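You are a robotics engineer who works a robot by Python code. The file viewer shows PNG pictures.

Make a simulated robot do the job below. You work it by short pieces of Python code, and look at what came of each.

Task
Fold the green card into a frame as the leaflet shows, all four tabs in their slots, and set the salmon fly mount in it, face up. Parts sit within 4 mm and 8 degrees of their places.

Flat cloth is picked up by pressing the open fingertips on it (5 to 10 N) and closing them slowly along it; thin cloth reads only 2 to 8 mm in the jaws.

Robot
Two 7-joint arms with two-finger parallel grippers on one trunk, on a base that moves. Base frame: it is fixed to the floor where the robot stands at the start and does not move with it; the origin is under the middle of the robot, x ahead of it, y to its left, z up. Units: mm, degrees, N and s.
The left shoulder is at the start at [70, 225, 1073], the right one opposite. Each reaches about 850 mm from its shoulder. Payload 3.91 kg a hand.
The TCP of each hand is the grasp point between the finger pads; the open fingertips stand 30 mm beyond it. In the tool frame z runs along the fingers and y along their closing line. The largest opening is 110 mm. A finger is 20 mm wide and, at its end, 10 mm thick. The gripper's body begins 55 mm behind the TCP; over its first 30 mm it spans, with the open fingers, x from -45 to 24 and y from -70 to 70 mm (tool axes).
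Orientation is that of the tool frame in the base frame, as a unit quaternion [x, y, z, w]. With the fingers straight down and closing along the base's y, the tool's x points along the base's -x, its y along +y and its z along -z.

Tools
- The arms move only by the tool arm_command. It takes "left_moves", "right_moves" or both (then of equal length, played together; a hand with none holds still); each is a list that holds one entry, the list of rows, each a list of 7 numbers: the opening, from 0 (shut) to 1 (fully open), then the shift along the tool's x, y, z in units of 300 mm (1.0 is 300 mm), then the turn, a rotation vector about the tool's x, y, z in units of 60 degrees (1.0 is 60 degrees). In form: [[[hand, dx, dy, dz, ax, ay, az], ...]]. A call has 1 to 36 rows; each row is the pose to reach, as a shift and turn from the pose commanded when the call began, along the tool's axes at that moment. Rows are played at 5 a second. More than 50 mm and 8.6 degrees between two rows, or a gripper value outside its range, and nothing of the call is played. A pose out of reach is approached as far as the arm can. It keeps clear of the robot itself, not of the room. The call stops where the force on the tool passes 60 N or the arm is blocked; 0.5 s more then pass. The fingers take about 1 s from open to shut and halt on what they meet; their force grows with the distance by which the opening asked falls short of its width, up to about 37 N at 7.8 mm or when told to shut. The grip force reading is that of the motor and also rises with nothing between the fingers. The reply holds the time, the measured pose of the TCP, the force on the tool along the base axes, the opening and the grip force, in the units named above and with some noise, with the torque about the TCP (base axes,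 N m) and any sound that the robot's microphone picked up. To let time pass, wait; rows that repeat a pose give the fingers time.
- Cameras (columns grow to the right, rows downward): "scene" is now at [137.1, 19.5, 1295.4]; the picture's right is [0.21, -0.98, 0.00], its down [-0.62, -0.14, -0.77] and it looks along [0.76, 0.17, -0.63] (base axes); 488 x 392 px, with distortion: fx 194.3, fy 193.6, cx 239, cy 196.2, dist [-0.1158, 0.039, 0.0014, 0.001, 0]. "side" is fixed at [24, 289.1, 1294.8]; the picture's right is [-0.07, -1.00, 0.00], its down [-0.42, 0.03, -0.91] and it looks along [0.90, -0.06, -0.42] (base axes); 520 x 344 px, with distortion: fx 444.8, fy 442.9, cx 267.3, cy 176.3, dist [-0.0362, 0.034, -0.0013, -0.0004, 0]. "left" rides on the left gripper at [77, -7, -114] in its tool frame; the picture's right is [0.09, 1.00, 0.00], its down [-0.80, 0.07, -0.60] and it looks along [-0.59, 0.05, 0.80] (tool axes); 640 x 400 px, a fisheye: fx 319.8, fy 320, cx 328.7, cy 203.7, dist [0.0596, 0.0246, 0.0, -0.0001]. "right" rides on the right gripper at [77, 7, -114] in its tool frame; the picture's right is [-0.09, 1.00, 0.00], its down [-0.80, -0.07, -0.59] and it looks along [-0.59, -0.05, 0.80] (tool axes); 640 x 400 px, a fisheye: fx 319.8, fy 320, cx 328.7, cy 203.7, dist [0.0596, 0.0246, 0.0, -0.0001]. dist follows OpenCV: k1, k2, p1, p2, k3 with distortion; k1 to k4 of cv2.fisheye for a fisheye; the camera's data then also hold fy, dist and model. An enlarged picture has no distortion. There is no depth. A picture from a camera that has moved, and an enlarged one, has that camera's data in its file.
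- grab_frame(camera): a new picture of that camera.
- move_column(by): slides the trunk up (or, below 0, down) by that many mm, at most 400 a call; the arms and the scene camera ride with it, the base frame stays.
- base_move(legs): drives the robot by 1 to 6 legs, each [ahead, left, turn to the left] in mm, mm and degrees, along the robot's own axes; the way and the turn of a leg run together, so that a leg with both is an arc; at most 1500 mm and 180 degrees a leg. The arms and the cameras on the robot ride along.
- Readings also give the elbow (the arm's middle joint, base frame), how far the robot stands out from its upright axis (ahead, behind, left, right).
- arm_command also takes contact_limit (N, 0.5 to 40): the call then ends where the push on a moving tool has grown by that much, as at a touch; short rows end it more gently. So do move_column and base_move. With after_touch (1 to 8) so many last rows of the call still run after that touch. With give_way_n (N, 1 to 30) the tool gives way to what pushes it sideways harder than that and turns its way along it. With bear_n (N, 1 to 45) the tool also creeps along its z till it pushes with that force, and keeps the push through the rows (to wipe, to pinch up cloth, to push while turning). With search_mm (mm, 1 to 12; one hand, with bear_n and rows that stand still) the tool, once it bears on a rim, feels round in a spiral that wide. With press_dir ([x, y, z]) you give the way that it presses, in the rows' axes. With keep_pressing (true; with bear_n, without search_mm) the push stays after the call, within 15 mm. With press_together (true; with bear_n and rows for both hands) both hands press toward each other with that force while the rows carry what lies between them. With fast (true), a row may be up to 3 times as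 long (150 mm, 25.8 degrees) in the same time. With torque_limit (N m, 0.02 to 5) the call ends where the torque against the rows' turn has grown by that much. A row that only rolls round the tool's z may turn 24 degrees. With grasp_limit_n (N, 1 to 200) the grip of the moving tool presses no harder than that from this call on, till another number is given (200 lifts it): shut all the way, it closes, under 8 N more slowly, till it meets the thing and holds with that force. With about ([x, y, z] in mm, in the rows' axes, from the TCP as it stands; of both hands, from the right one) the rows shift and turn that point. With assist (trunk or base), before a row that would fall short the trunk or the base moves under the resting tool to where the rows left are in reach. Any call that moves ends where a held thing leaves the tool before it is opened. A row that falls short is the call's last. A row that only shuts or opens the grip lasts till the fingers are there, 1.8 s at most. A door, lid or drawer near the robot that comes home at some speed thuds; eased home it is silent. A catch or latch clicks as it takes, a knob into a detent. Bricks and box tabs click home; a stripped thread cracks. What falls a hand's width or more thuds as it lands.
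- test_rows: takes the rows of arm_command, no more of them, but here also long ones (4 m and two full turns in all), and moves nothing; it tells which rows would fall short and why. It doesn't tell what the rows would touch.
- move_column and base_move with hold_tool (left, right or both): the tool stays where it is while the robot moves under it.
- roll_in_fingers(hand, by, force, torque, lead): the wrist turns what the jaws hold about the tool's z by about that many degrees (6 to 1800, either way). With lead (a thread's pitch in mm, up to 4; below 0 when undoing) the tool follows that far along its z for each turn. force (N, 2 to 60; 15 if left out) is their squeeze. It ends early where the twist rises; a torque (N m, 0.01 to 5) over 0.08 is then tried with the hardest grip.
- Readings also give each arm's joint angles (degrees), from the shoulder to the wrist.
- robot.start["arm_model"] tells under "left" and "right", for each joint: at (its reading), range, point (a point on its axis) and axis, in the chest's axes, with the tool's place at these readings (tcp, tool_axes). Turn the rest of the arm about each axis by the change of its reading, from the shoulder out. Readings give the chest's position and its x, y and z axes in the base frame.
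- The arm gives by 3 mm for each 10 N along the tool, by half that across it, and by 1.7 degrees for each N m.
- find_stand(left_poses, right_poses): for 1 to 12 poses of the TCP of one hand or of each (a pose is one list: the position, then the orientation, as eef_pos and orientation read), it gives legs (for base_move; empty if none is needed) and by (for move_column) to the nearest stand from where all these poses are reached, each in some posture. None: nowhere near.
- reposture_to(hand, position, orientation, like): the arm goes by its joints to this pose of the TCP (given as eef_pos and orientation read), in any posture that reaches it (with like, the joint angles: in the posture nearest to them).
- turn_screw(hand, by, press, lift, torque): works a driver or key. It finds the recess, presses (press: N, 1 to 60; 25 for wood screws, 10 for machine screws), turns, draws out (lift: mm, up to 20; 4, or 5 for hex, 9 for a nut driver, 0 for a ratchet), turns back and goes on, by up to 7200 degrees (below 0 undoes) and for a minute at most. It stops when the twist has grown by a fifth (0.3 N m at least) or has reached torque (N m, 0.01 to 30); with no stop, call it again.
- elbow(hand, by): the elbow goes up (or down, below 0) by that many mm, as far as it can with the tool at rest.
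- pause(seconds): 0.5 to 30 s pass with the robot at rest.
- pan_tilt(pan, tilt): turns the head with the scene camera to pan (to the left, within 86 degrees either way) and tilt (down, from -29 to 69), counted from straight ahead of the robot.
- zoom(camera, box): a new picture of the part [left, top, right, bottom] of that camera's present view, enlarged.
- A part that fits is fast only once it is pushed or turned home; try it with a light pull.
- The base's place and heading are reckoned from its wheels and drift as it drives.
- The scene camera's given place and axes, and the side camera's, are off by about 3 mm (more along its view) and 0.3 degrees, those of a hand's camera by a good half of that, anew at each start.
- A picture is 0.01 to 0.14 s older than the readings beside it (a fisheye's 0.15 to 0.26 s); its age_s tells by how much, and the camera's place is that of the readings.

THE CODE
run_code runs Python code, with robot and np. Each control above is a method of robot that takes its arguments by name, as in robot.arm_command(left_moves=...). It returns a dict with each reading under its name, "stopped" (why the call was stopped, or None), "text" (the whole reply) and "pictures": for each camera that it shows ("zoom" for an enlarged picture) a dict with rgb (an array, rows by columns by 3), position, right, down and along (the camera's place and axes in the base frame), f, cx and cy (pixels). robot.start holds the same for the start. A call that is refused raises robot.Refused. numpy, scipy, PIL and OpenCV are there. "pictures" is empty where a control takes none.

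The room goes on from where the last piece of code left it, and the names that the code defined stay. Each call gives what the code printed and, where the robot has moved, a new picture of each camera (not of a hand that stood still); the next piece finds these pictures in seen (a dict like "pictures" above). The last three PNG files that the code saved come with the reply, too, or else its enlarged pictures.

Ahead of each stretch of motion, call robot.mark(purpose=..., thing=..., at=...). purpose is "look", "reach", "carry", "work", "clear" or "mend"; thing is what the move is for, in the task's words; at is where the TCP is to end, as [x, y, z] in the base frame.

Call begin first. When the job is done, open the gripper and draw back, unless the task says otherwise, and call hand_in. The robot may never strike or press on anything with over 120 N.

Request:
begin()

```text
The code runs in /workdir/runs/start0.
time: 0.0
left_eef_pos: [352.1, 487.5, 986.0]
left_orientation: [-0.001, 1.0, -0.001, -0.001]
left_ft_force: [-0.5, -0.2, -0.4]
left_ft_torque: [0.01, -0.02, -0.02]
left_opening: 110.1
left_finger_force: 0.0
left_joint angles: [11.2, 126.8, -8.2, 106.1, -83.8, 35.9, 101.7]
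left_elbow: [55.8, 466.5, 1250.3]
right_eef_pos: [389.9, -210.4, 1039.6]
right_orientation: [0.0, 1.0, 0.001, -0.001]
right_ft_force: [0.7, -0.2, -0.6]
right_ft_torque: [0.01, 0.02, 0.0]
right_opening: 110.1
right_finger_force: 0.0
right_joint angles: [158.6, 41.8, -127.8, 116.6, -83.8, 47.7, 150.5]
right_elbow: [168.8, -411.7, 1288.1]
trunk travel left (down, up): [-568.0, 372.0]
robot x, y, heading: [-2.3, 2.9, 0.2]
stands out: [441.0, 265.0, 557.0, 489.0]
chest position: [2.1, 1.3, 1073.5]
chest axes: [[1.0, 0.0, -0.0027], [0.0, 1.0, -0.0009], [0.0027, 0.0009, 1.0]]
head pan, tilt: [12.3, 39.1]
at 0 s; pictures: scene, right, left, side
```

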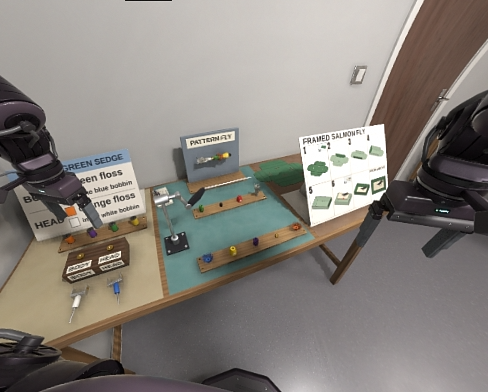

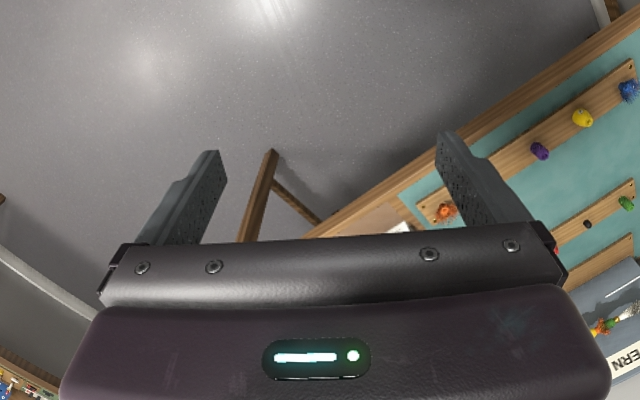

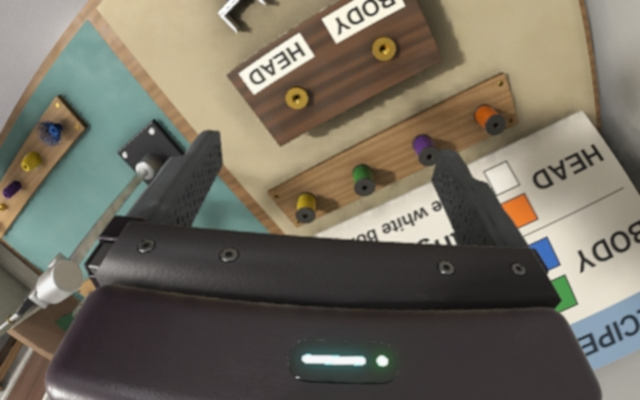

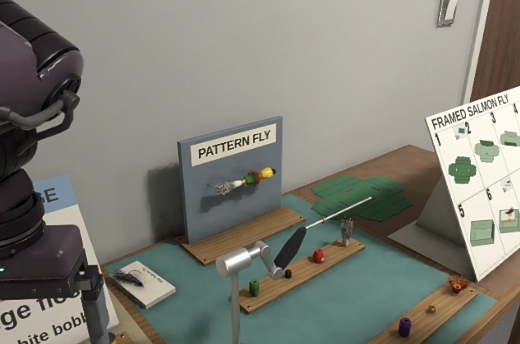

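```python
from PIL import Image
import cv2
print(robot.start.keys())
print(robot.start['arm_model'])
r=robot.zoom(camera='scene',box=[292,115,397,230]); print(r['text']); print({k:(v.shape if k=='rgb' else v) for k,v in r['pictures']['zoom'].items()})
r=robot.zoom(camera='side',box=[295,150,425,240])
r=robot.zoom(camera='side',box=[95,245,190,320])
```

```text
dict_keys(['stopped', 'text', 'time', 'left_eef_pos', 'left_orientation', 'left_ft_force', 'left_ft_torque', 'left_opening', 'left_finger_force', 'left_joint angles', 'left_elbow', 'right_eef_pos', 'right_orientation', 'right_ft_force', 'right_ft_torque', 'right_opening', 'right_finger_force', 'right_joint angles', 'right_elbow', 'trunk travel left (down, up)', 'robot x, y, heading', 'stands out', 'chest position', 'chest axes', 'head pan, tilt', 'pictures', 'arm_model'])
{'left': {'at': [11.2, 126.84, -8.21, 106.09, -83.78, 35.94, 101.71], 'range': [[-66.0, 170.0], [-23.0, 147.0], [-147.0, 147.0], [2.0, 144.0], [-84.0, 84.0], [-115.0, 115.0], [-172.0, 172.0]], 'point': [[67.1, 154.0, 0.5], [67.1, 224.0, 0.6], [56.5, 296.0, 53.6], [51.6, 465.6, 178.8], [336.0, 441.7, 166.8], [345.2, 484.9, 106.1], [345.4, 485.0, 51.1]], 'axis': [[0.0, -1.0, -0.0009], [0.9804, -0.0002, 0.1968], [0.118, -0.7998, -0.5886], [0.0158, 0.5942, -0.8042], [-0.1618, -0.7922, -0.5885], [-0.9792, 0.203, -0.0041], [-0.0044, -0.001, 1.0]], 'slides': [False, False, False, False, False, False, False], 'tcp': [346.0, 485.1, -83.9], 'tool_axes': [[-1.0, 0.0001, -0.0044], [0.0001, 1.0, 0.001], [0.0044, 0.001, -1.0]]}, 'right': {'at': [158.61, 41.79, -127.78, 116.63, -83.76, 47.71, 150.53], 'range': [[-66.0, 170.0], [-23.0, 147.0], [-147.0, 147.0], [2.0, 144.0], [-84.0, 84.0], [-115.0, 115.0], [-172.0, 172.0]], 'point': [[67.1, -156.0, 0.2], [67.1, -226.0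, 0.2], [91.4, -286.0, 62.7], [163.4, -414.3, 213.9], [334.6, -185.7, 208.7], [383.1, -213.0, 158.4], [383.3, -212.9, 103.4]], 'axis': [[0.0, -1.0, -0.0009], [0.9321, 0.0003, -0.3622], [0.2701, -0.667, 0.6944], [-0.5888, 0.4562, 0.6672], [0.5829, -0.3323, 0.7415], [0.4926, 0.8702, 0.0027], [0.0037, 0.0011, -1.0]], 'slides': [False, False, False, False, False, False, False], 'tcp': [383.8, -212.8, -31.6], 'tool_axes': [[-1.0, 0.0008, -0.0037], [0.0008, 1.0, 0.0011], [0.0037, 0.0011, -1.0]]}}
3.15 times; it has an f, cx and cy of its own
{'position': array([ 137.1,   19.5, 1295.4]), 'right': array([ 2.136e-01, -9.769e-01,  3.000e-04]), 'down': array([-0.6189, -0.1356, -0.7737]), 'along': array([ 0.7559,  0.1651, -0.6335]), 'f': 611.3, 'cx': -108.8, 'cy': 278.2, 'age_s': 0.042, 'rgb': (392, 488, 3)}
at 0 s; pictures: 002_zoom.png, 003_zoom.png, 004_zoom.png
```

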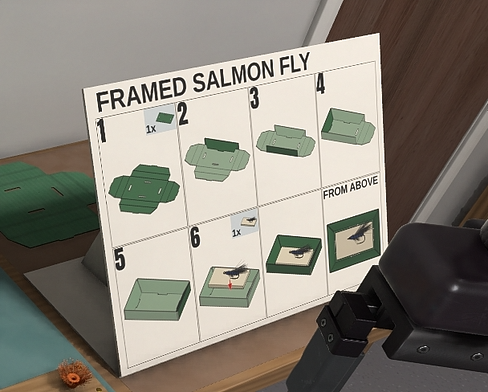

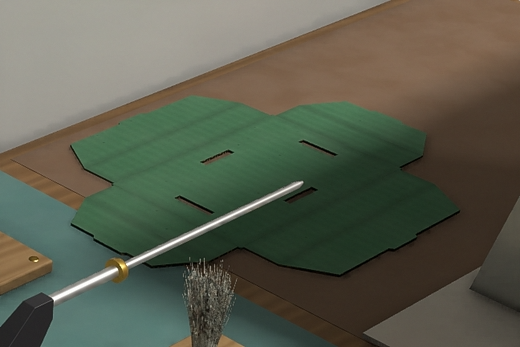

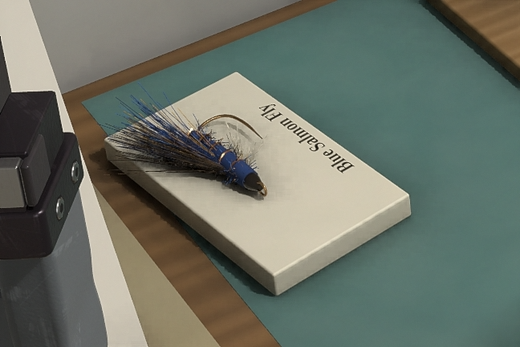

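```python
def Z(cam,box,name=None,scale=2):
    r=robot.zoom(camera=cam,box=box); p=r['pictures']['zoom']
    if name:
        im=Image.fromarray(p['rgb']); im=im.resize((int(im.width*scale),int(im.height*scale)),Image.LANCZOS); im.save(name)
    return p
Z('scene',[300,135,350,180],'a.png')
Z('scene',[340,130,390,175],'b.png')
Z('scene',[305,175,355,220],'c.png')
```

```text
at 0 s; pictures: a.png, b.png, c.png
```

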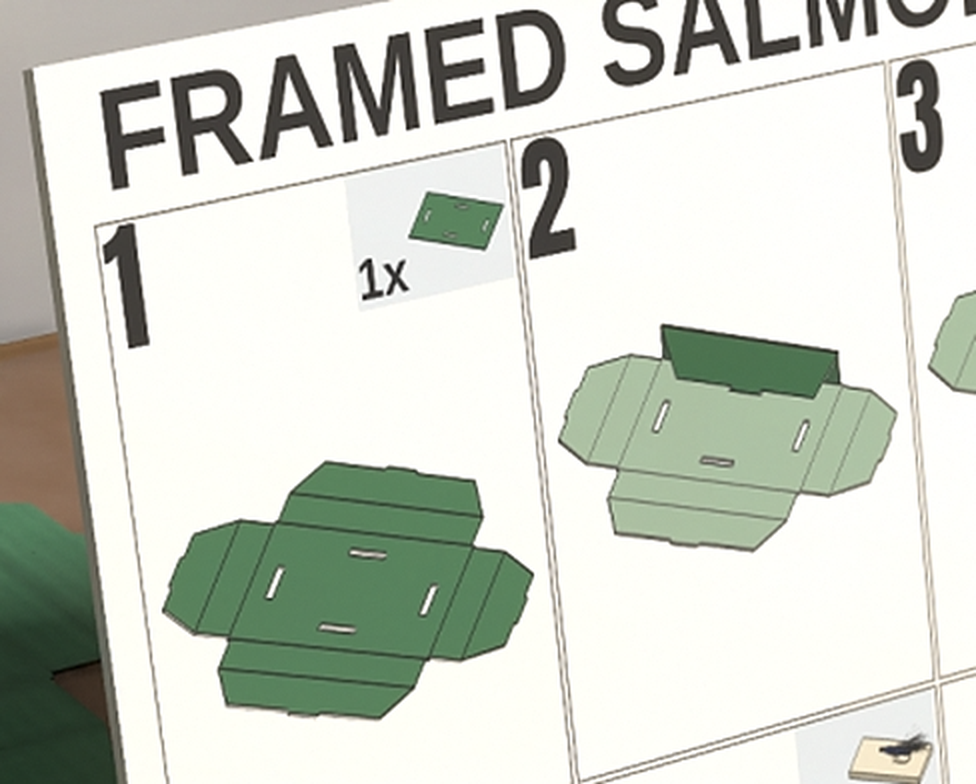

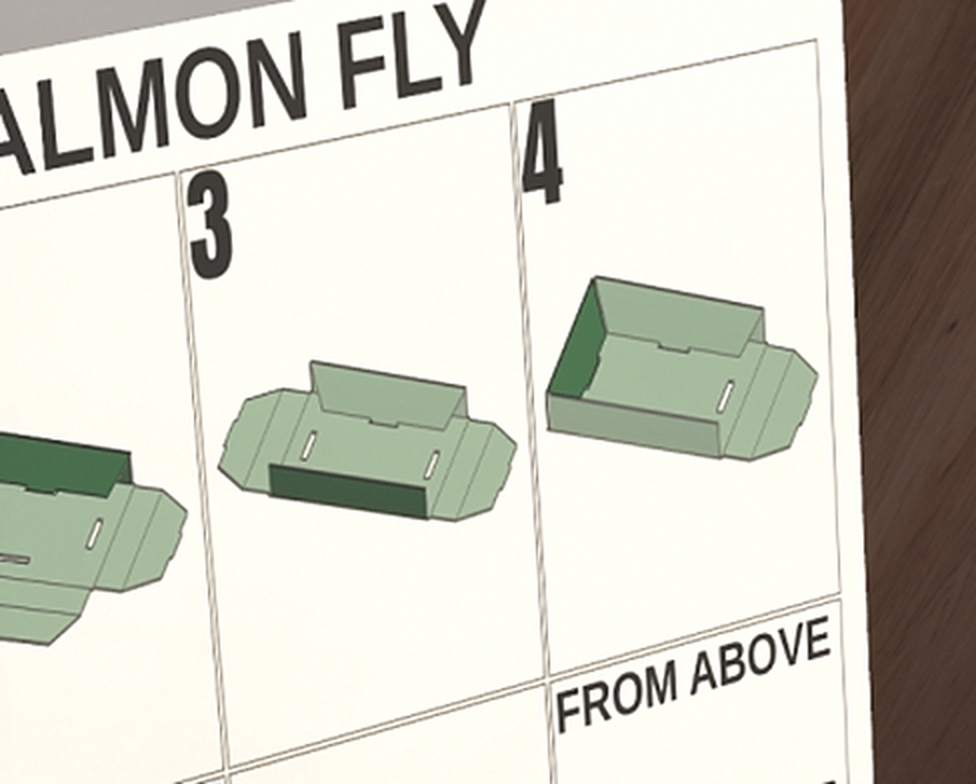

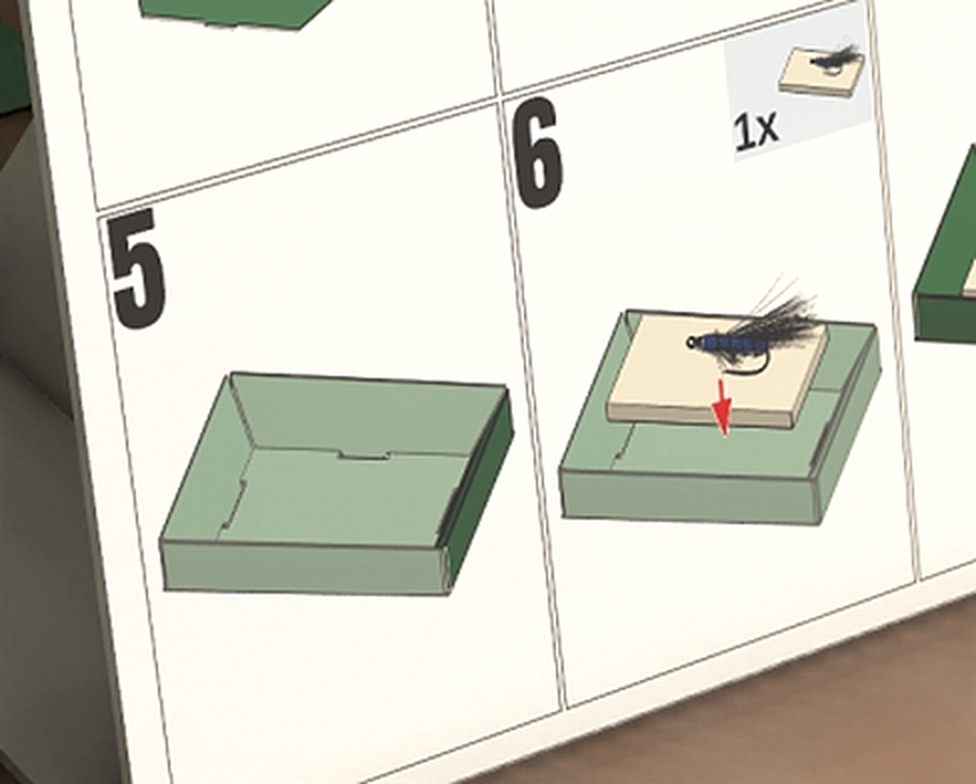

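```python
Z('scene',[345,165,395,210],'a.png')
Z('scene',[245,145,325,210],'b.png')
Z('side',[305,165,420,230],'c.png')
```

```text
at 0 s; pictures: a.png, b.png, c.png
```

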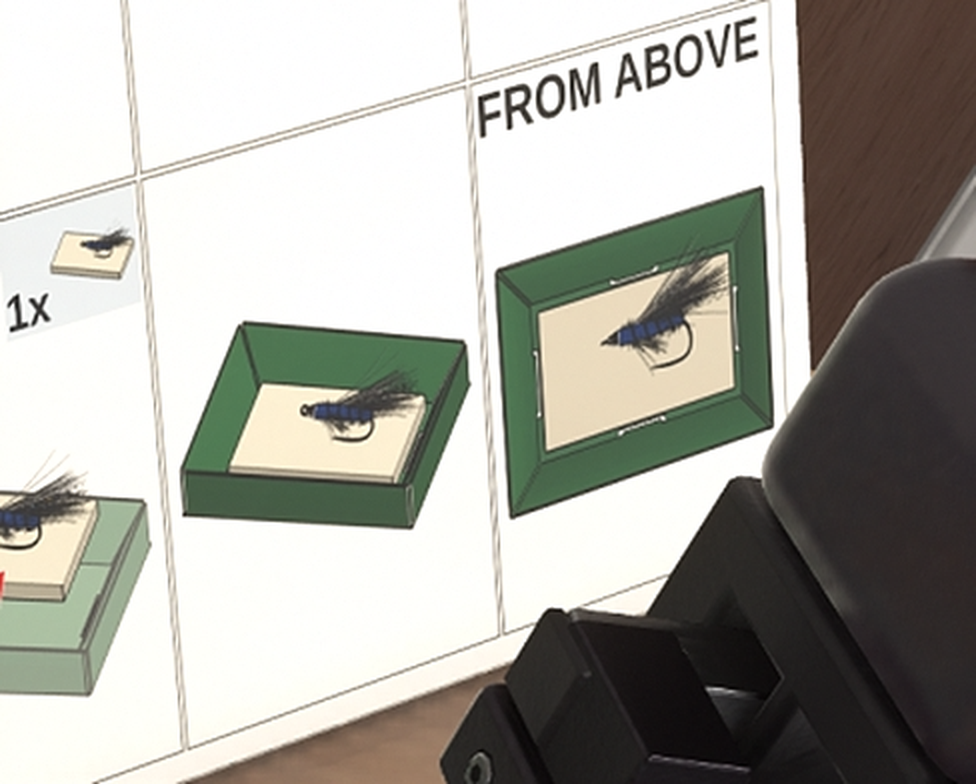

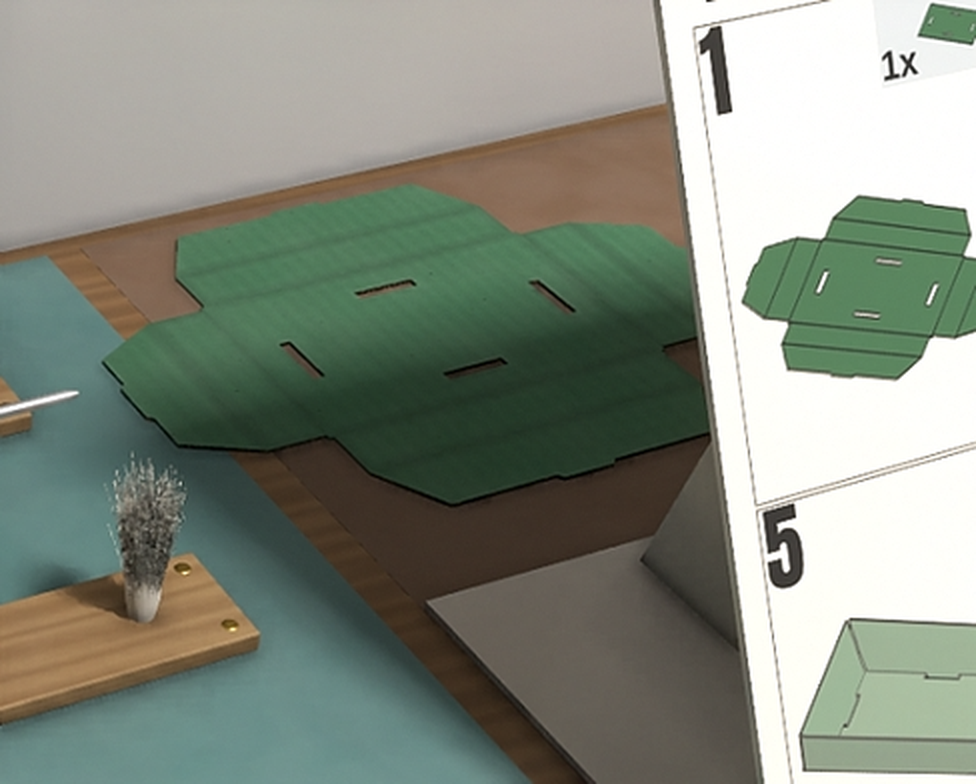

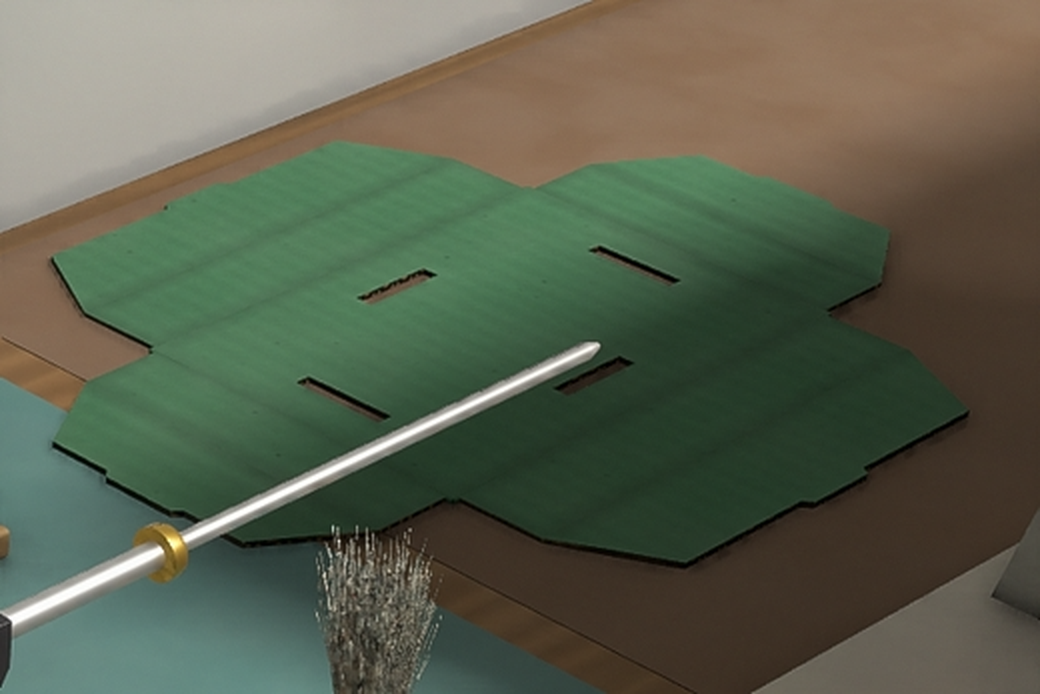

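```python
pS=Z('scene',[245,145,325,210]); pD=Z('side',[305,165,420,230])
def ray(p,u,v):
    if 'dist' in p and p['dist'] is not None and np.any(p['dist']):
        K=np.array([[p['f'],0,p['cx']],[0,p.get('fy',p['f']),p['cy']],[0,0,1.]])
        pt=np.array([[[u,v]]],float)
        if 'fish' in str(p.get('model','')): x,y=cv2.fisheye.undistortPoints(pt,K,np.array(p['dist'],float))[0,0]
        else: x,y=cv2.undistortPointsIter(pt,K,np.array(p['dist'],float),None,None,(3,100,1e-9))[0,0]
    else:
        x=(u-p['cx'])/p['f']; y=(v-p['cy'])/p.get('fy',p['f'])
    d=np.array(p['along'])+x*np.array(p['right'])+y*np.array(p['down'])
    return np.array(p['position'],float),d/np.linalg.norm(d)
def tri(*obs):
    A=np.zeros((3,3));b=np.zeros(3);R=[]
    for p,u,v in obs:
        o,d=ray(p,u,v);M=np.eye(3)-np.outer(d,d);A+=M;b+=M@o;R.append((o,M))
    x=np.linalg.solve(A,b)
    return x,[round(float(np.linalg.norm(M@(x-o))),1) for o,M in R]
def onz(p,u,v,z):
    o,d=ray(p,u,v);return o+d*(z-o[2])/d[2]
np.set_printoptions(precision=1,suppress=True,linewidth=160)
pairs={'farL':((176,237),(52,258)),'farR':((415,185),(338,141)),'baseFL':((203,305),(153,347)),'baseFR':((517,235),(532,188)),'baseNL':((335,436),(452,498)),'baseNR':((663,346),(828,311)),'nearL':((455,502),(688,563)),'leftN':((180,444),(245,542)),'leftF':((102,360),(52,443))}
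for k,(a,b) in pairs.items():
    print(k,*tri((pS,a[0]/2-.25,a[1]/2-.25),(pD,b[0]/2-.25,b[1]/2-.25)))
print({k:v for k,v in robot.start['pictures']['scene'].items() if k!='rgb'})
print({k:v for k,v in robot.start['pictures']['left'].items() if k!='rgb'})
for c,n in (('scene','a.png'),('side','b.png')):
    im=Image.fromarray(robot.start['pictures'][c]['rgb']); im.resize((im.width*3,im.height*3),Image.LANCZOS).save(n)
```

```text
farL [1032.7  105.4  784.6] [0.3, 0.3]
farR [1115.5    3.4  779.1] [0.2, 0.2]
baseFL [978.1  86.4 784.2] [0.4, 0.4]
baseFR [1068.7  -43.7  784.1] [0.0, 0.0]
baseNL [898.   23.4 780. ] [0.2, 0.2]
baseNR [ 987.4 -105.2  783.5] [0.6, 0.6]
nearL [856.5 -24.8 784.1] [0.8, 0.8]
leftN [873.6  82.4 783.9] [0.2, 0.2]
leftF [928.3 122.1 783.1] [0.1, 0.1]
{'position': array([ 137.1,   19.5, 1295.4]), 'right': array([ 0.2, -1. ,  0. ]), 'down': array([-0.6, -0.1, -0.8]), 'along': array([ 0.8,  0.2, -0.6]), 'f': 194.3, 'cx': 239.0, 'cy': 196.2, 'fy': 193.6, 'dist': array([-0.1,  0. ,  0. ,  0. ,  0. ]), 'model': 'radial', 'age_s': 0.042}
{'position': array([ 274.9,  479.8, 1101.8]), 'right': array([-0.1,  1. , -0. ]), 'down': array([0.8, 0.1, 0.6]), 'along': array([ 0.6,  0.1, -0.8]), 'f': 319.8, 'cx': 328.7, 'cy': 203.7, 'fy': 320.0, 'dist': array([ 0.1,  0. ,  0. , -0. ]), 'model': 'fisheye', 'age_s': 0.195}
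at 0 s; pictures: a.png, b.png
```

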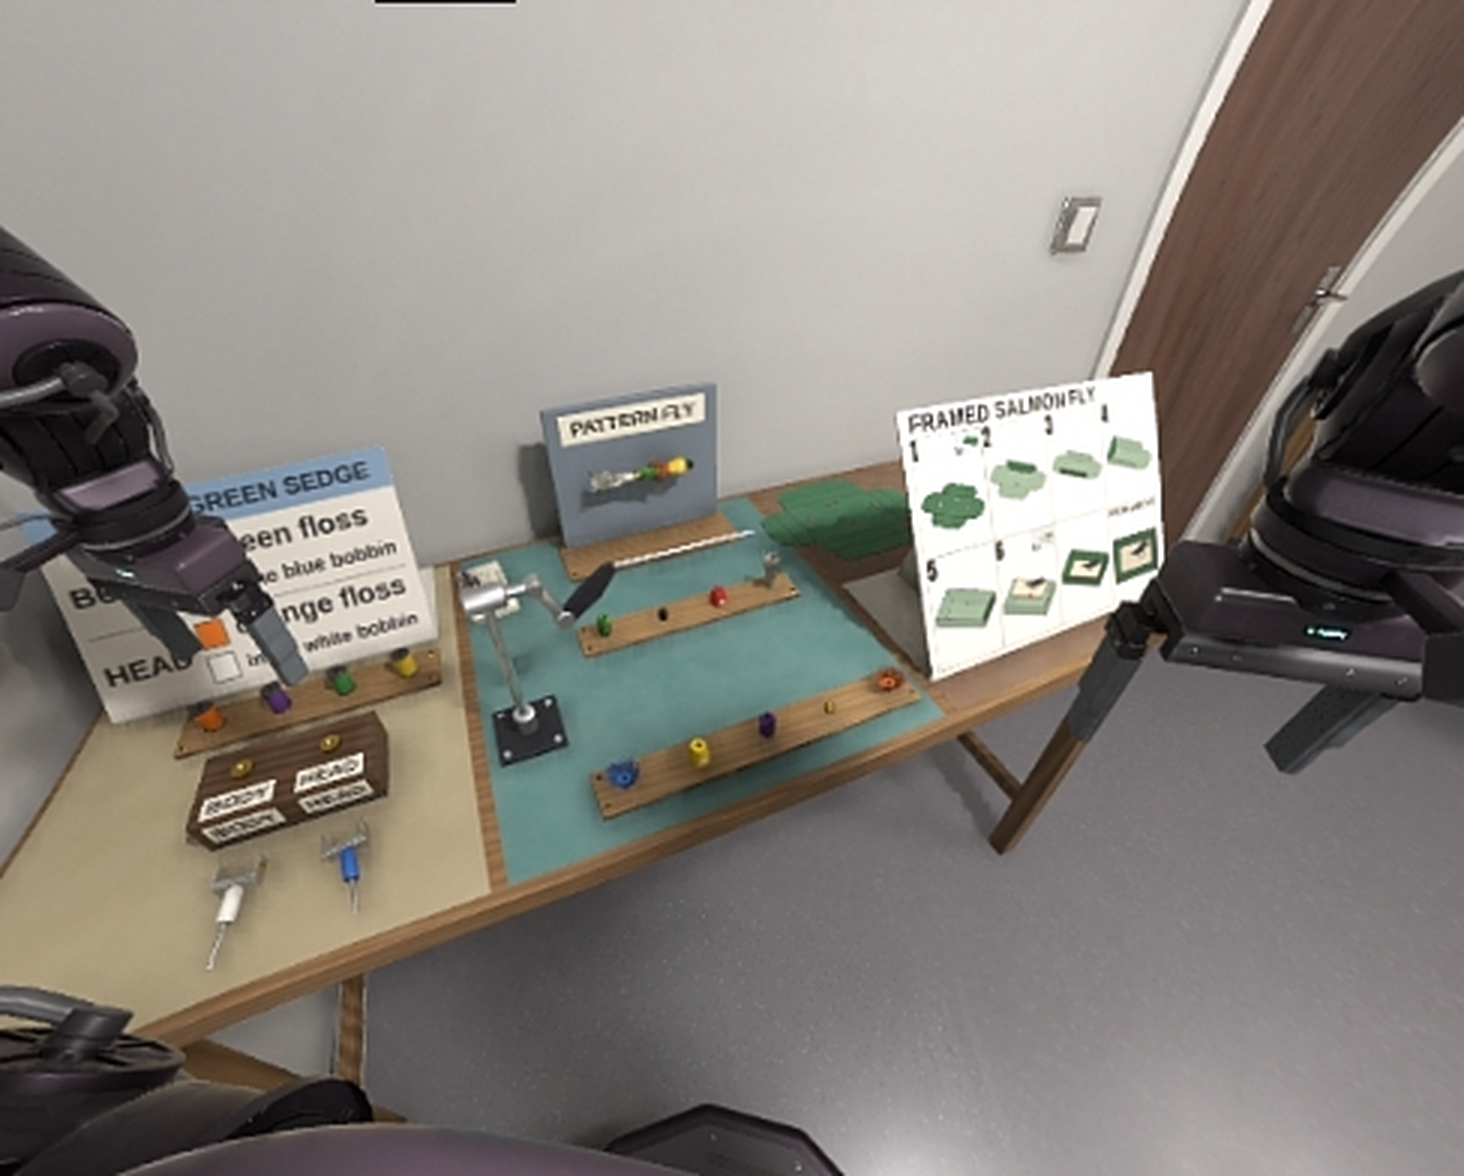

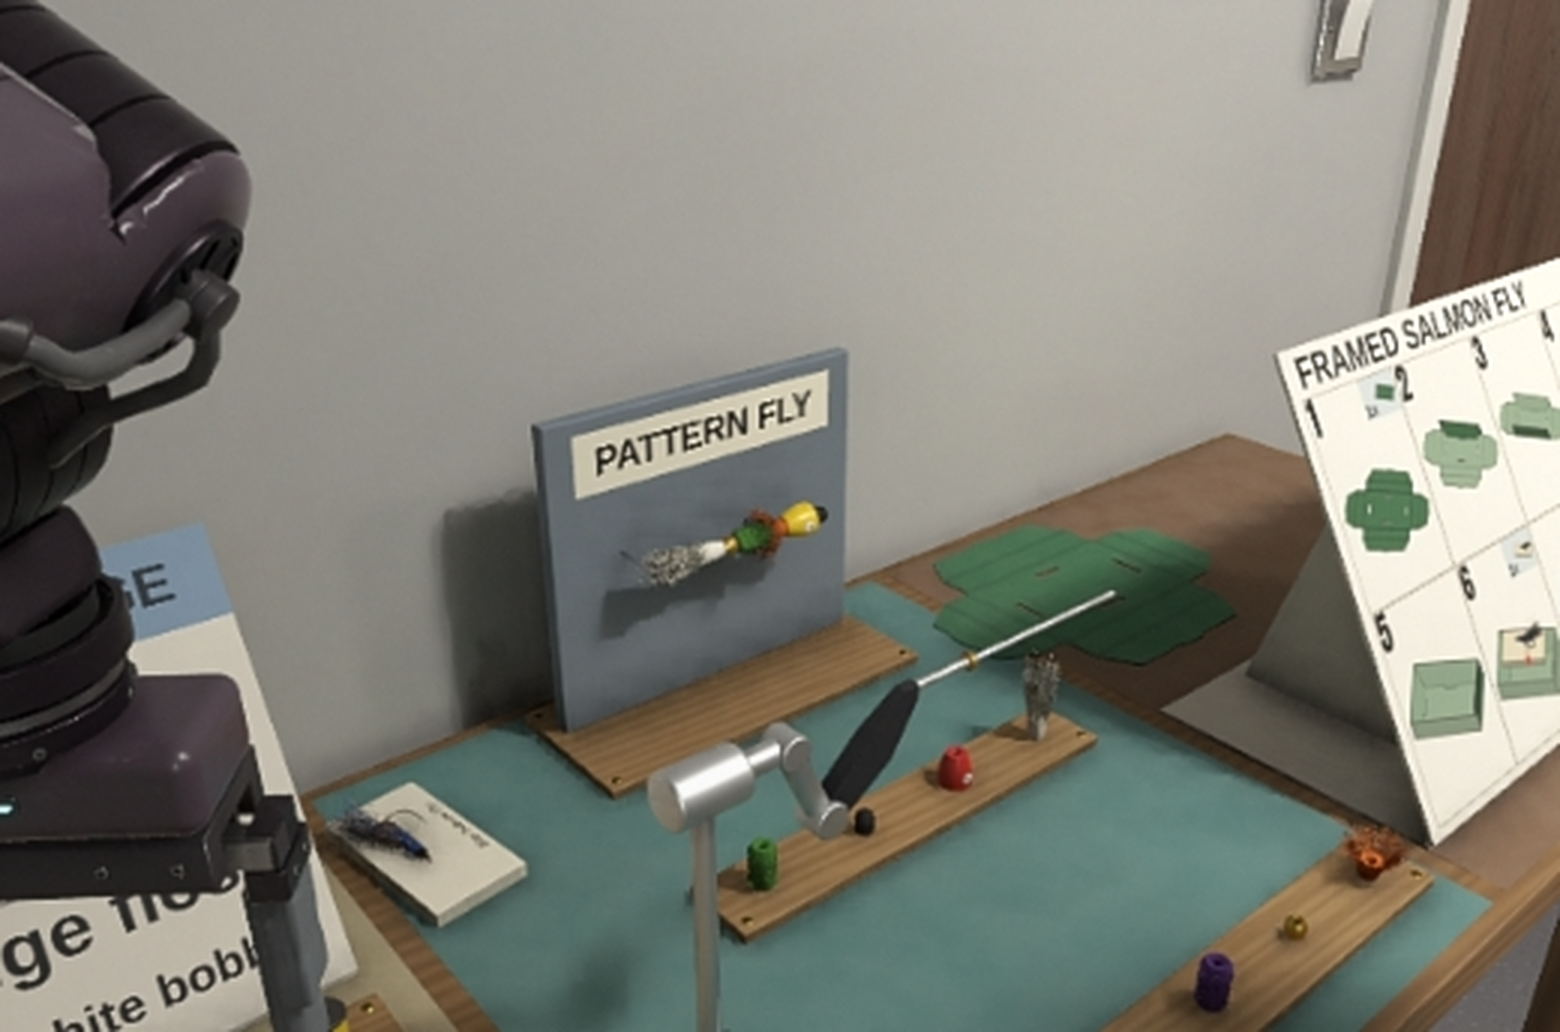

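```python
S0=robot.start['pictures']['scene'];D0=robot.start['pictures']['side']
def t3(a,b): return tri((S0,a[0]/3-1/3,a[1]/3-1/3),(D0,b[0]/3-1/3,b[1]/3-1/3))
P={}
for k,a,b in [('leafTL',(897,411),(1277,353)),('leafBL',(934,680),(1434,843)),('patTL',(541,409),(533,426)),('patTR',(716,384),(848,350)),('needle',(753,533),(1114,594)),('leafbaseBL',(841,585),(1162,710)),('matNR',(945,715),(1492,903)),('visetop',(480,598),(700,785)),('tuft',(770,552),(1042,655)),('recipeTR',(383,447),(202,522)),('patbaseNL',(574,581),(614,797))]:
    x,e=t3(a,b);P[k]=x;print(k,x,e)
for k,a in [('front1',(140,1035)),('front2',(945,725)),('front3',(1080,668)),('back1',(450,560)),('back2',(890,462))]:
    P[k]=onz(S0,a[0]/3,a[1]/3,781);print(k,P[k])
for k,a in [('backcorner',(1228,433)),('rightedge',(1305,456)),('back3',(300,795))]:
    P[k]=onz(D0,a[0]/3,a[1]/3,781);print(k,P[k])
P['leg']=onz(S0,1000/3,850/3,0);print(P['leg'])
def proj(p,X):
    X=np.asarray(X,float);sh=X.shape[:-1];X=X.reshape(-1,3)-p['position']
    c=np.stack([X@p['right'],X@p['down'],X@p['along']],1)
    x=c[:,0]/c[:,2];y=c[:,1]/c[:,2]
    if 'dist' in p and p['dist'] is not None and np.any(p['dist']):
        d=p['dist']
        if 'fish' in str(p.get('model')):
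            r=np.hypot(c[:,0],c[:,1]);th=np.arctan2(r,c[:,2]);td=th*(1+d[0]*th**2+d[1]*th**4+d[2]*th**6+d[3]*th**8)
            x=c[:,0]/np.maximum(r,1e-9)*td;y=c[:,1]/np.maximum(r,1e-9)*td
        else:
            r2=x*x+y*y;k=1+d[0]*r2+d[1]*r2**2+d[4]*r2**3
            x,y=x*k+2*d[2]*x*y+d[3]*(r2+2*x*x),y*k+d[2]*(r2+2*y*y)+2*d[3]*x*y
    return np.stack([p['f']*x+p['cx'],p.get('fy',p['f'])*y+p['cy']],1).reshape(*sh,2)
def ortho(p,c,ang,half,z,res=0.3):
    a=np.radians(ang);f=np.array([np.cos(a),np.sin(a),0]);rt=np.array([np.sin(a),-np.cos(a),0])
    if np.isscalar(half): half=(half,half)
    us=np.arange(-half[0],half[0],res);vs=np.arange(half[1],-half[1],-res)
    X=np.array([c[0],c[1],z])+us[None,:,None]*rt+vs[:,None,None]*f
    uv=proj(p,X).astype(np.float32)
    return cv2.remap(p['rgb'],uv[...,0],uv[...,1],cv2.INTER_CUBIC)
Image.fromarray(ortho(pS,(984,-10),35,165,783.5,1/3)).save('a.png')
Image.fromarray(ortho(pD,(984,-10),35,165,783.5,1/3)).save('b.png')
```

```text
leafTL [ 748.5  -39.9 1060.2] [0.8, 0.8]
leafBL [ 628.6 -130.2  791.7] [0.5, 0.5]
patTL [ 793.2  398.4 1008.8] [0.1, 0.1]
patTR [ 919.   193.4 1012.1] [0.7, 0.7]
needle [611.6  88.  976.6] [0.4, 0.4]
leafbaseBL [782.4 -13.4 792.6] [0.6, 0.6]
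matNR [ 581.9 -141.   786.3] [1.2, 1.2]
visetop [459.3 298.8 979.6] [0.0, 0.0]
tuft [745.9  84.4 860.8] [0.9, 0.9]
recipeTR [ 674.8  557.6 1001.2] [2.4, 2.4]
patbaseNL [727.4 359.8 779.3] [0.3, 0.3]
front1 [141.1 464.4 781. ]
front2 [ 572.3 -142.5  781. ]
front3 [ 695.5 -318.7  781. ]
back1 [731.7 565.8 781. ]
back2 [1203.2  -91.   781. ]
backcorner [1327.5 -263.8  781. ]
rightedge [1257.  -319.7  781. ]
back3 [738.9 559.  781. ]
[ 881.9 -492.8    0. ]
at 0 s; pictures: a.png, b.png
```

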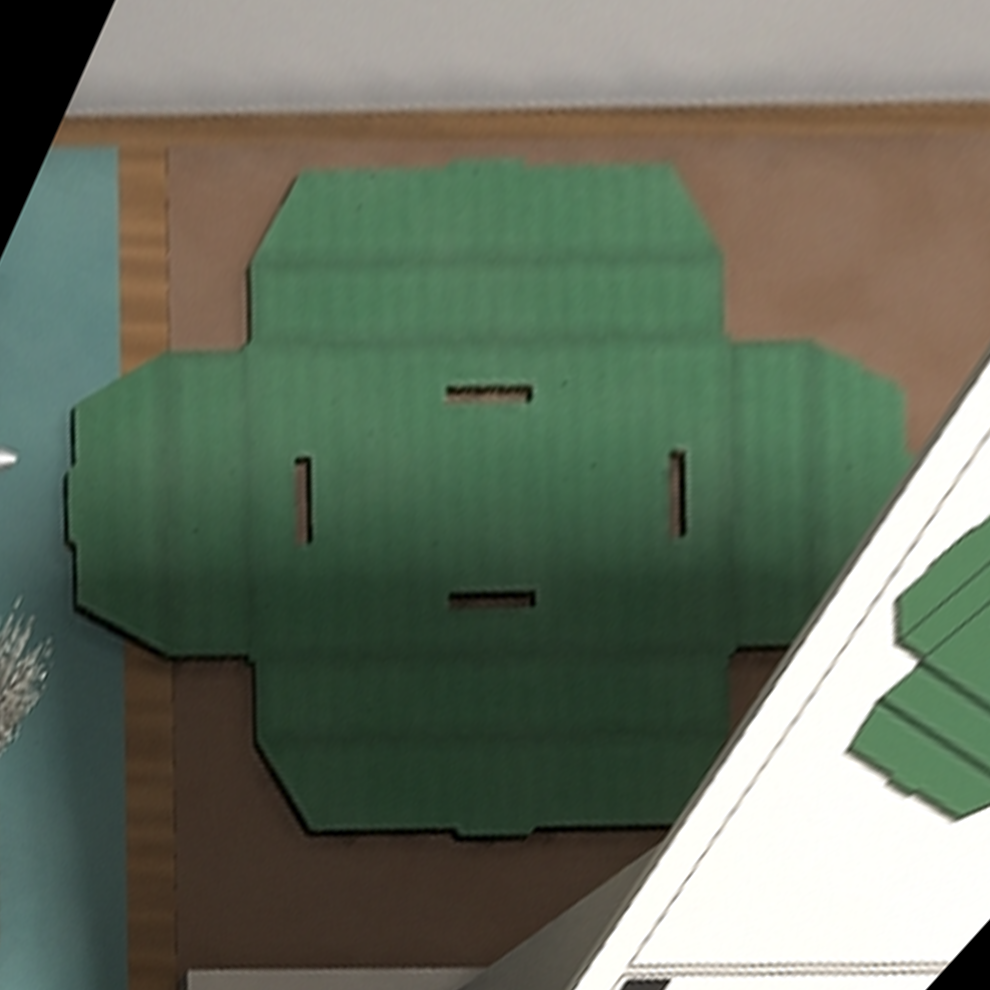

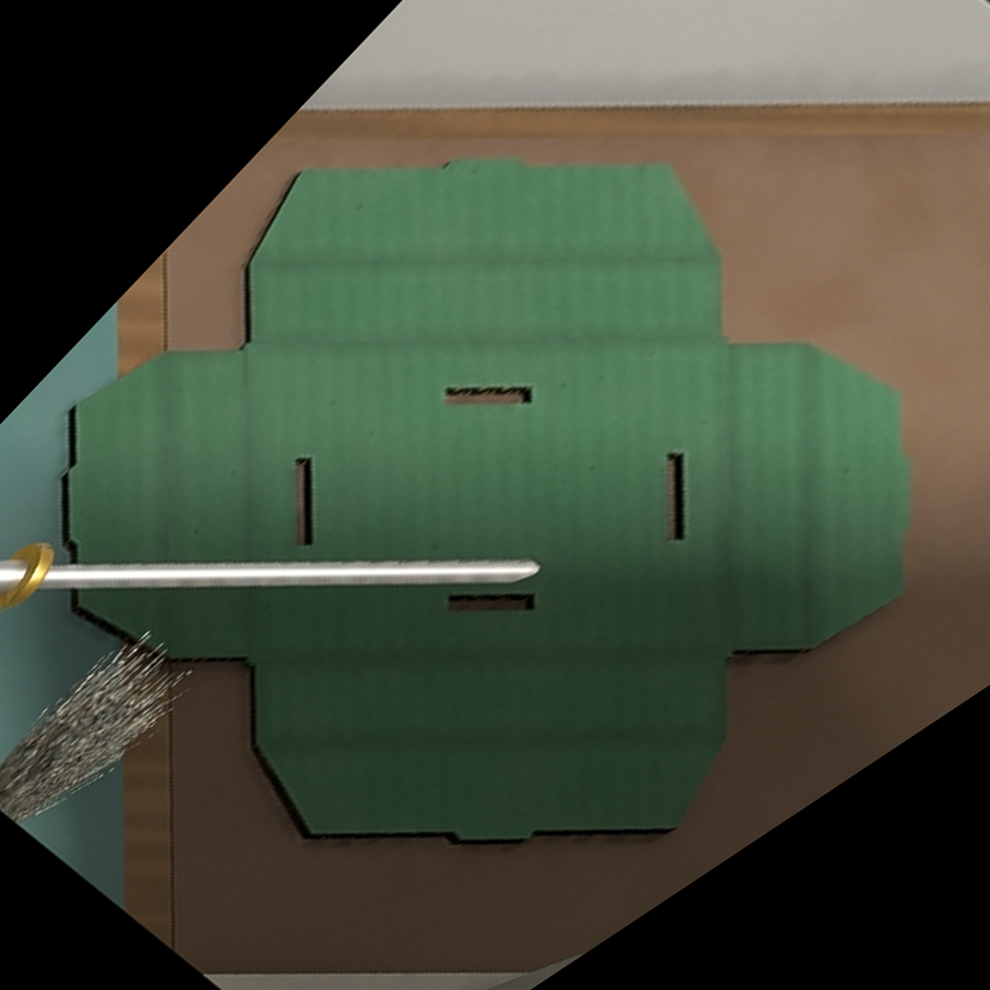

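```python
ANG=35.7; O=np.array([982,-9,0.])
Fv=np.array([np.cos(np.radians(ANG)),np.sin(np.radians(ANG)),0]);Rv=np.array([Fv[1],-Fv[0],0]);Uv=np.array([0,0,1.])
MT=np.stack([Rv,Fv,Uv],1)
def toT(x): return (np.asarray(x)-O)@MT
def frT(t): return O+MT@np.asarray(t,float)
for k,v in P.items(): print(k,toT(v))
x,e=t3((1052,254),(1312,80));print('switch',toT(x),e)
x,e=t3((1085,250),(1358,74));print('switch',toT(x),e)
print('leafTR',toT(onz(S0,1152/3,373/3,1060)))
Z('scene',[345,170,470,270],'a.png')
Z('scene',[20,160,120,240],'b.png')
Z('side',[370,130,520,300],'c.png')
```

```text
leafTL [-111.1 -207.7 1060.2]
leafBL [-107.8 -357.7  791.7]
patTL [-441.1   84.4 1008.8]
patTR [-201.2   66.9 1012.1]
needle [-294.9 -244.2  976.6]
leafbaseBL [-112.9 -164.7  792.6]
matNR [-126.3 -401.9  786.3]
visetop [-554.9 -244.9  979.6]
tuft [-213.6 -137.2  860.8]
recipeTR [-639.4   81.1 1001.2]
patbaseNL [-448.     8.5  779.3]
front1 [-875.1 -406.6  781. ]
front2 [-130.7 -410.6  781. ]
front3 [  84.3 -413.4  781. ]
back1 [-612.9  132.1  781. ]
back2 [195.6 131.8 781. ]
backcorner [408.5 131.8 781. ]
rightedge [412.8  42.  781. ]
back3 [-603.1  134.   781. ]
leg [ 334.5 -363.6    0. ]
switch [ 500.2  151.1 1140.7] [2.2, 2.2]
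switch [ 579.7  145.8 1144.1] [4.7, 4.7]
leafTR [ 311.4 -215.7 1060. ]
at 0 s; pictures: a.png, b.png, c.png
```

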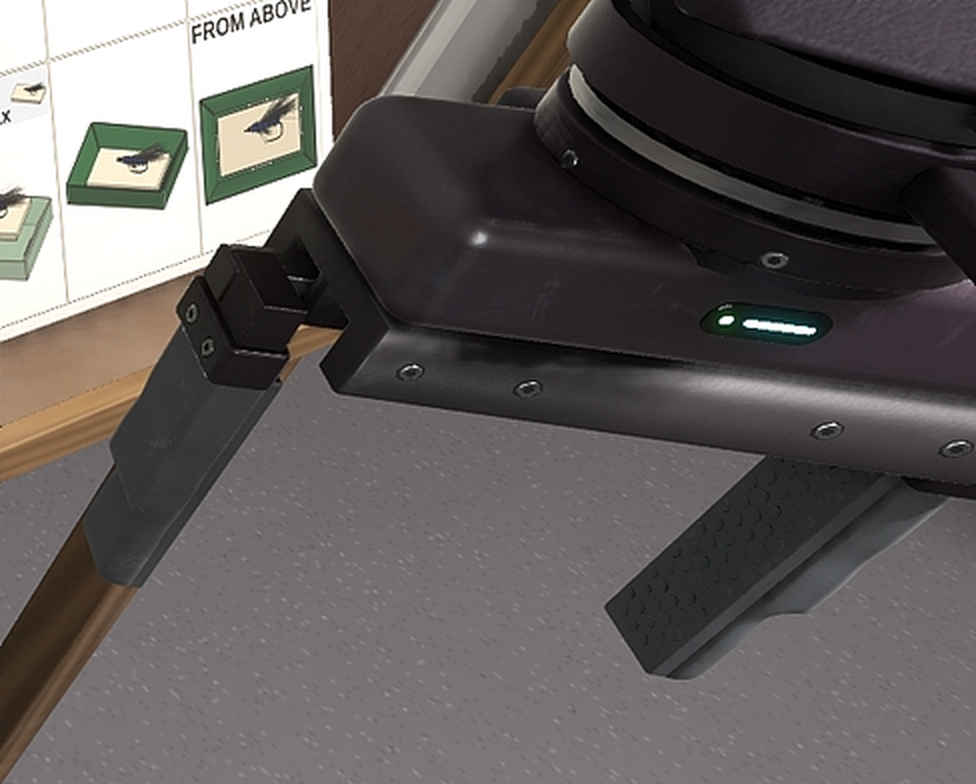

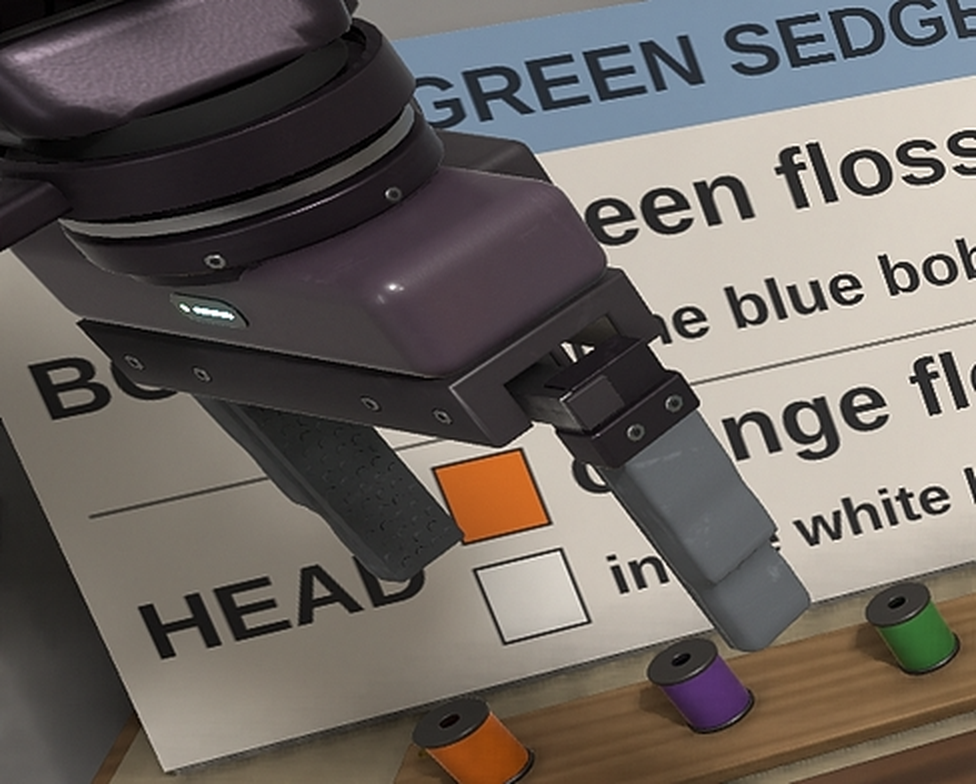

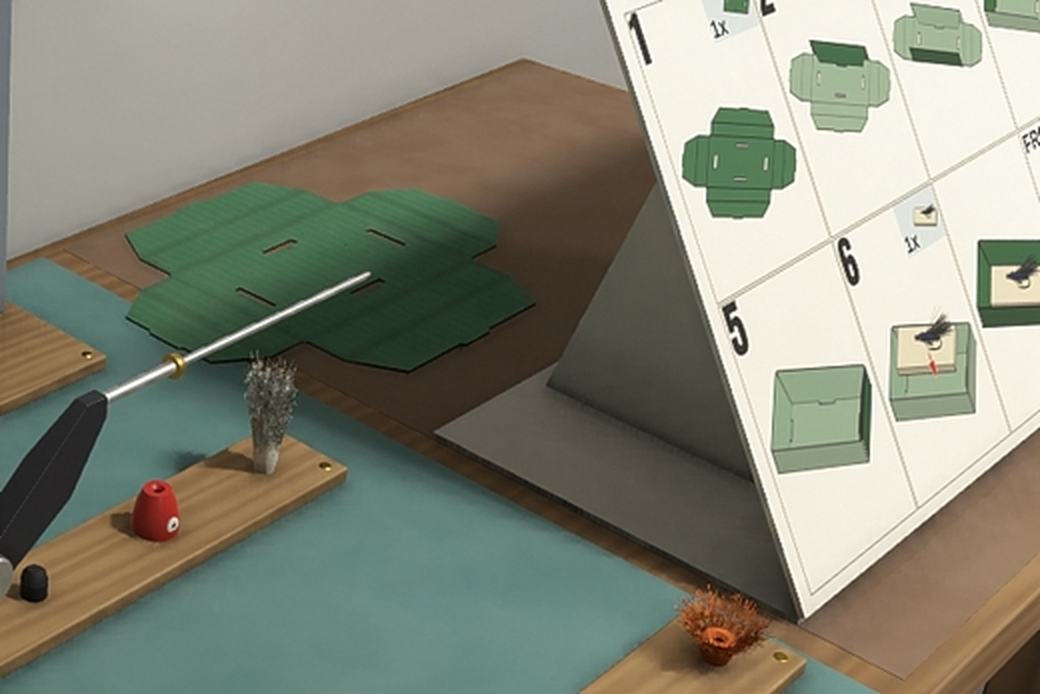

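```python
from scipy.spatial.transform import Rotation as Rot
from scipy.optimize import least_squares
AM=robot.start['arm_model']
def rotm(ax,deg):
    ax=np.asarray(ax,float);ax=ax/np.linalg.norm(ax);t=np.radians(deg)
    K=np.array([[0,-ax[2],ax[1]],[ax[2],0,-ax[0]],[-ax[1],ax[0],0]])
    return np.eye(3)+np.sin(t)*K+(1-np.cos(t))*K@K
def fk(h,q):
    m=AM[h];R=np.eye(3);t=np.zeros(3);pts=[]
    for i in range(7):
        p=np.array(m['point'][i]);pts.append(R@p+t)
        Ri=rotm(m['axis'][i],q[i]-m['at'][i]);t=R@(p-Ri@p)+t;R=R@Ri
    return np.array(pts),R@np.array(m['tcp'])+t,R@np.array(m['tool_axes']).T
# draw the model on the pictures, to get link radii
im=np.array(Image.fromarray(D0['rgb']).resize((1040,688)));im2=np.array(Image.fromarray(S0['rgb']).resize((976,784)))
cp=np.array(robot.start['chest position']);cA=np.array(robot.start['chest axes']).T
for h in ('left','right'):
    pts,tcp,R=fk(h,AM[h]['at']);W=np.vstack([pts,tcp])@cA.T+cp
    for p,I in ((D0,im),(S0,im2)):
        for i,w in enumerate(W):
            dd=(w-p['position'])@p['along']
            if dd>60:
                uv=proj(p,w)*2
                if np.abs(uv).max()<3000:
                    cv2.circle(I,tuple(int(a) for a in uv),int(2*p['f']*50/dd),(255,255,0),1);cv2.putText(I,str(i+1),tuple(int(a) for a in uv),0,.7,(255,0,0),2)
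    print(h,np.linalg.norm(np.diff(np.vstack([pts,tcp]),axis=0),axis=1))
Image.fromarray(im).save('a.png');Image.fromarray(im2).save('b.png')
```

```text
left [ 70.   90.  210.9 285.7  75.1  55.  135. ]
right [ 70.   90.  211.  285.6  75.   55.  135. ]
at 0 s; pictures: a.png, b.png
```

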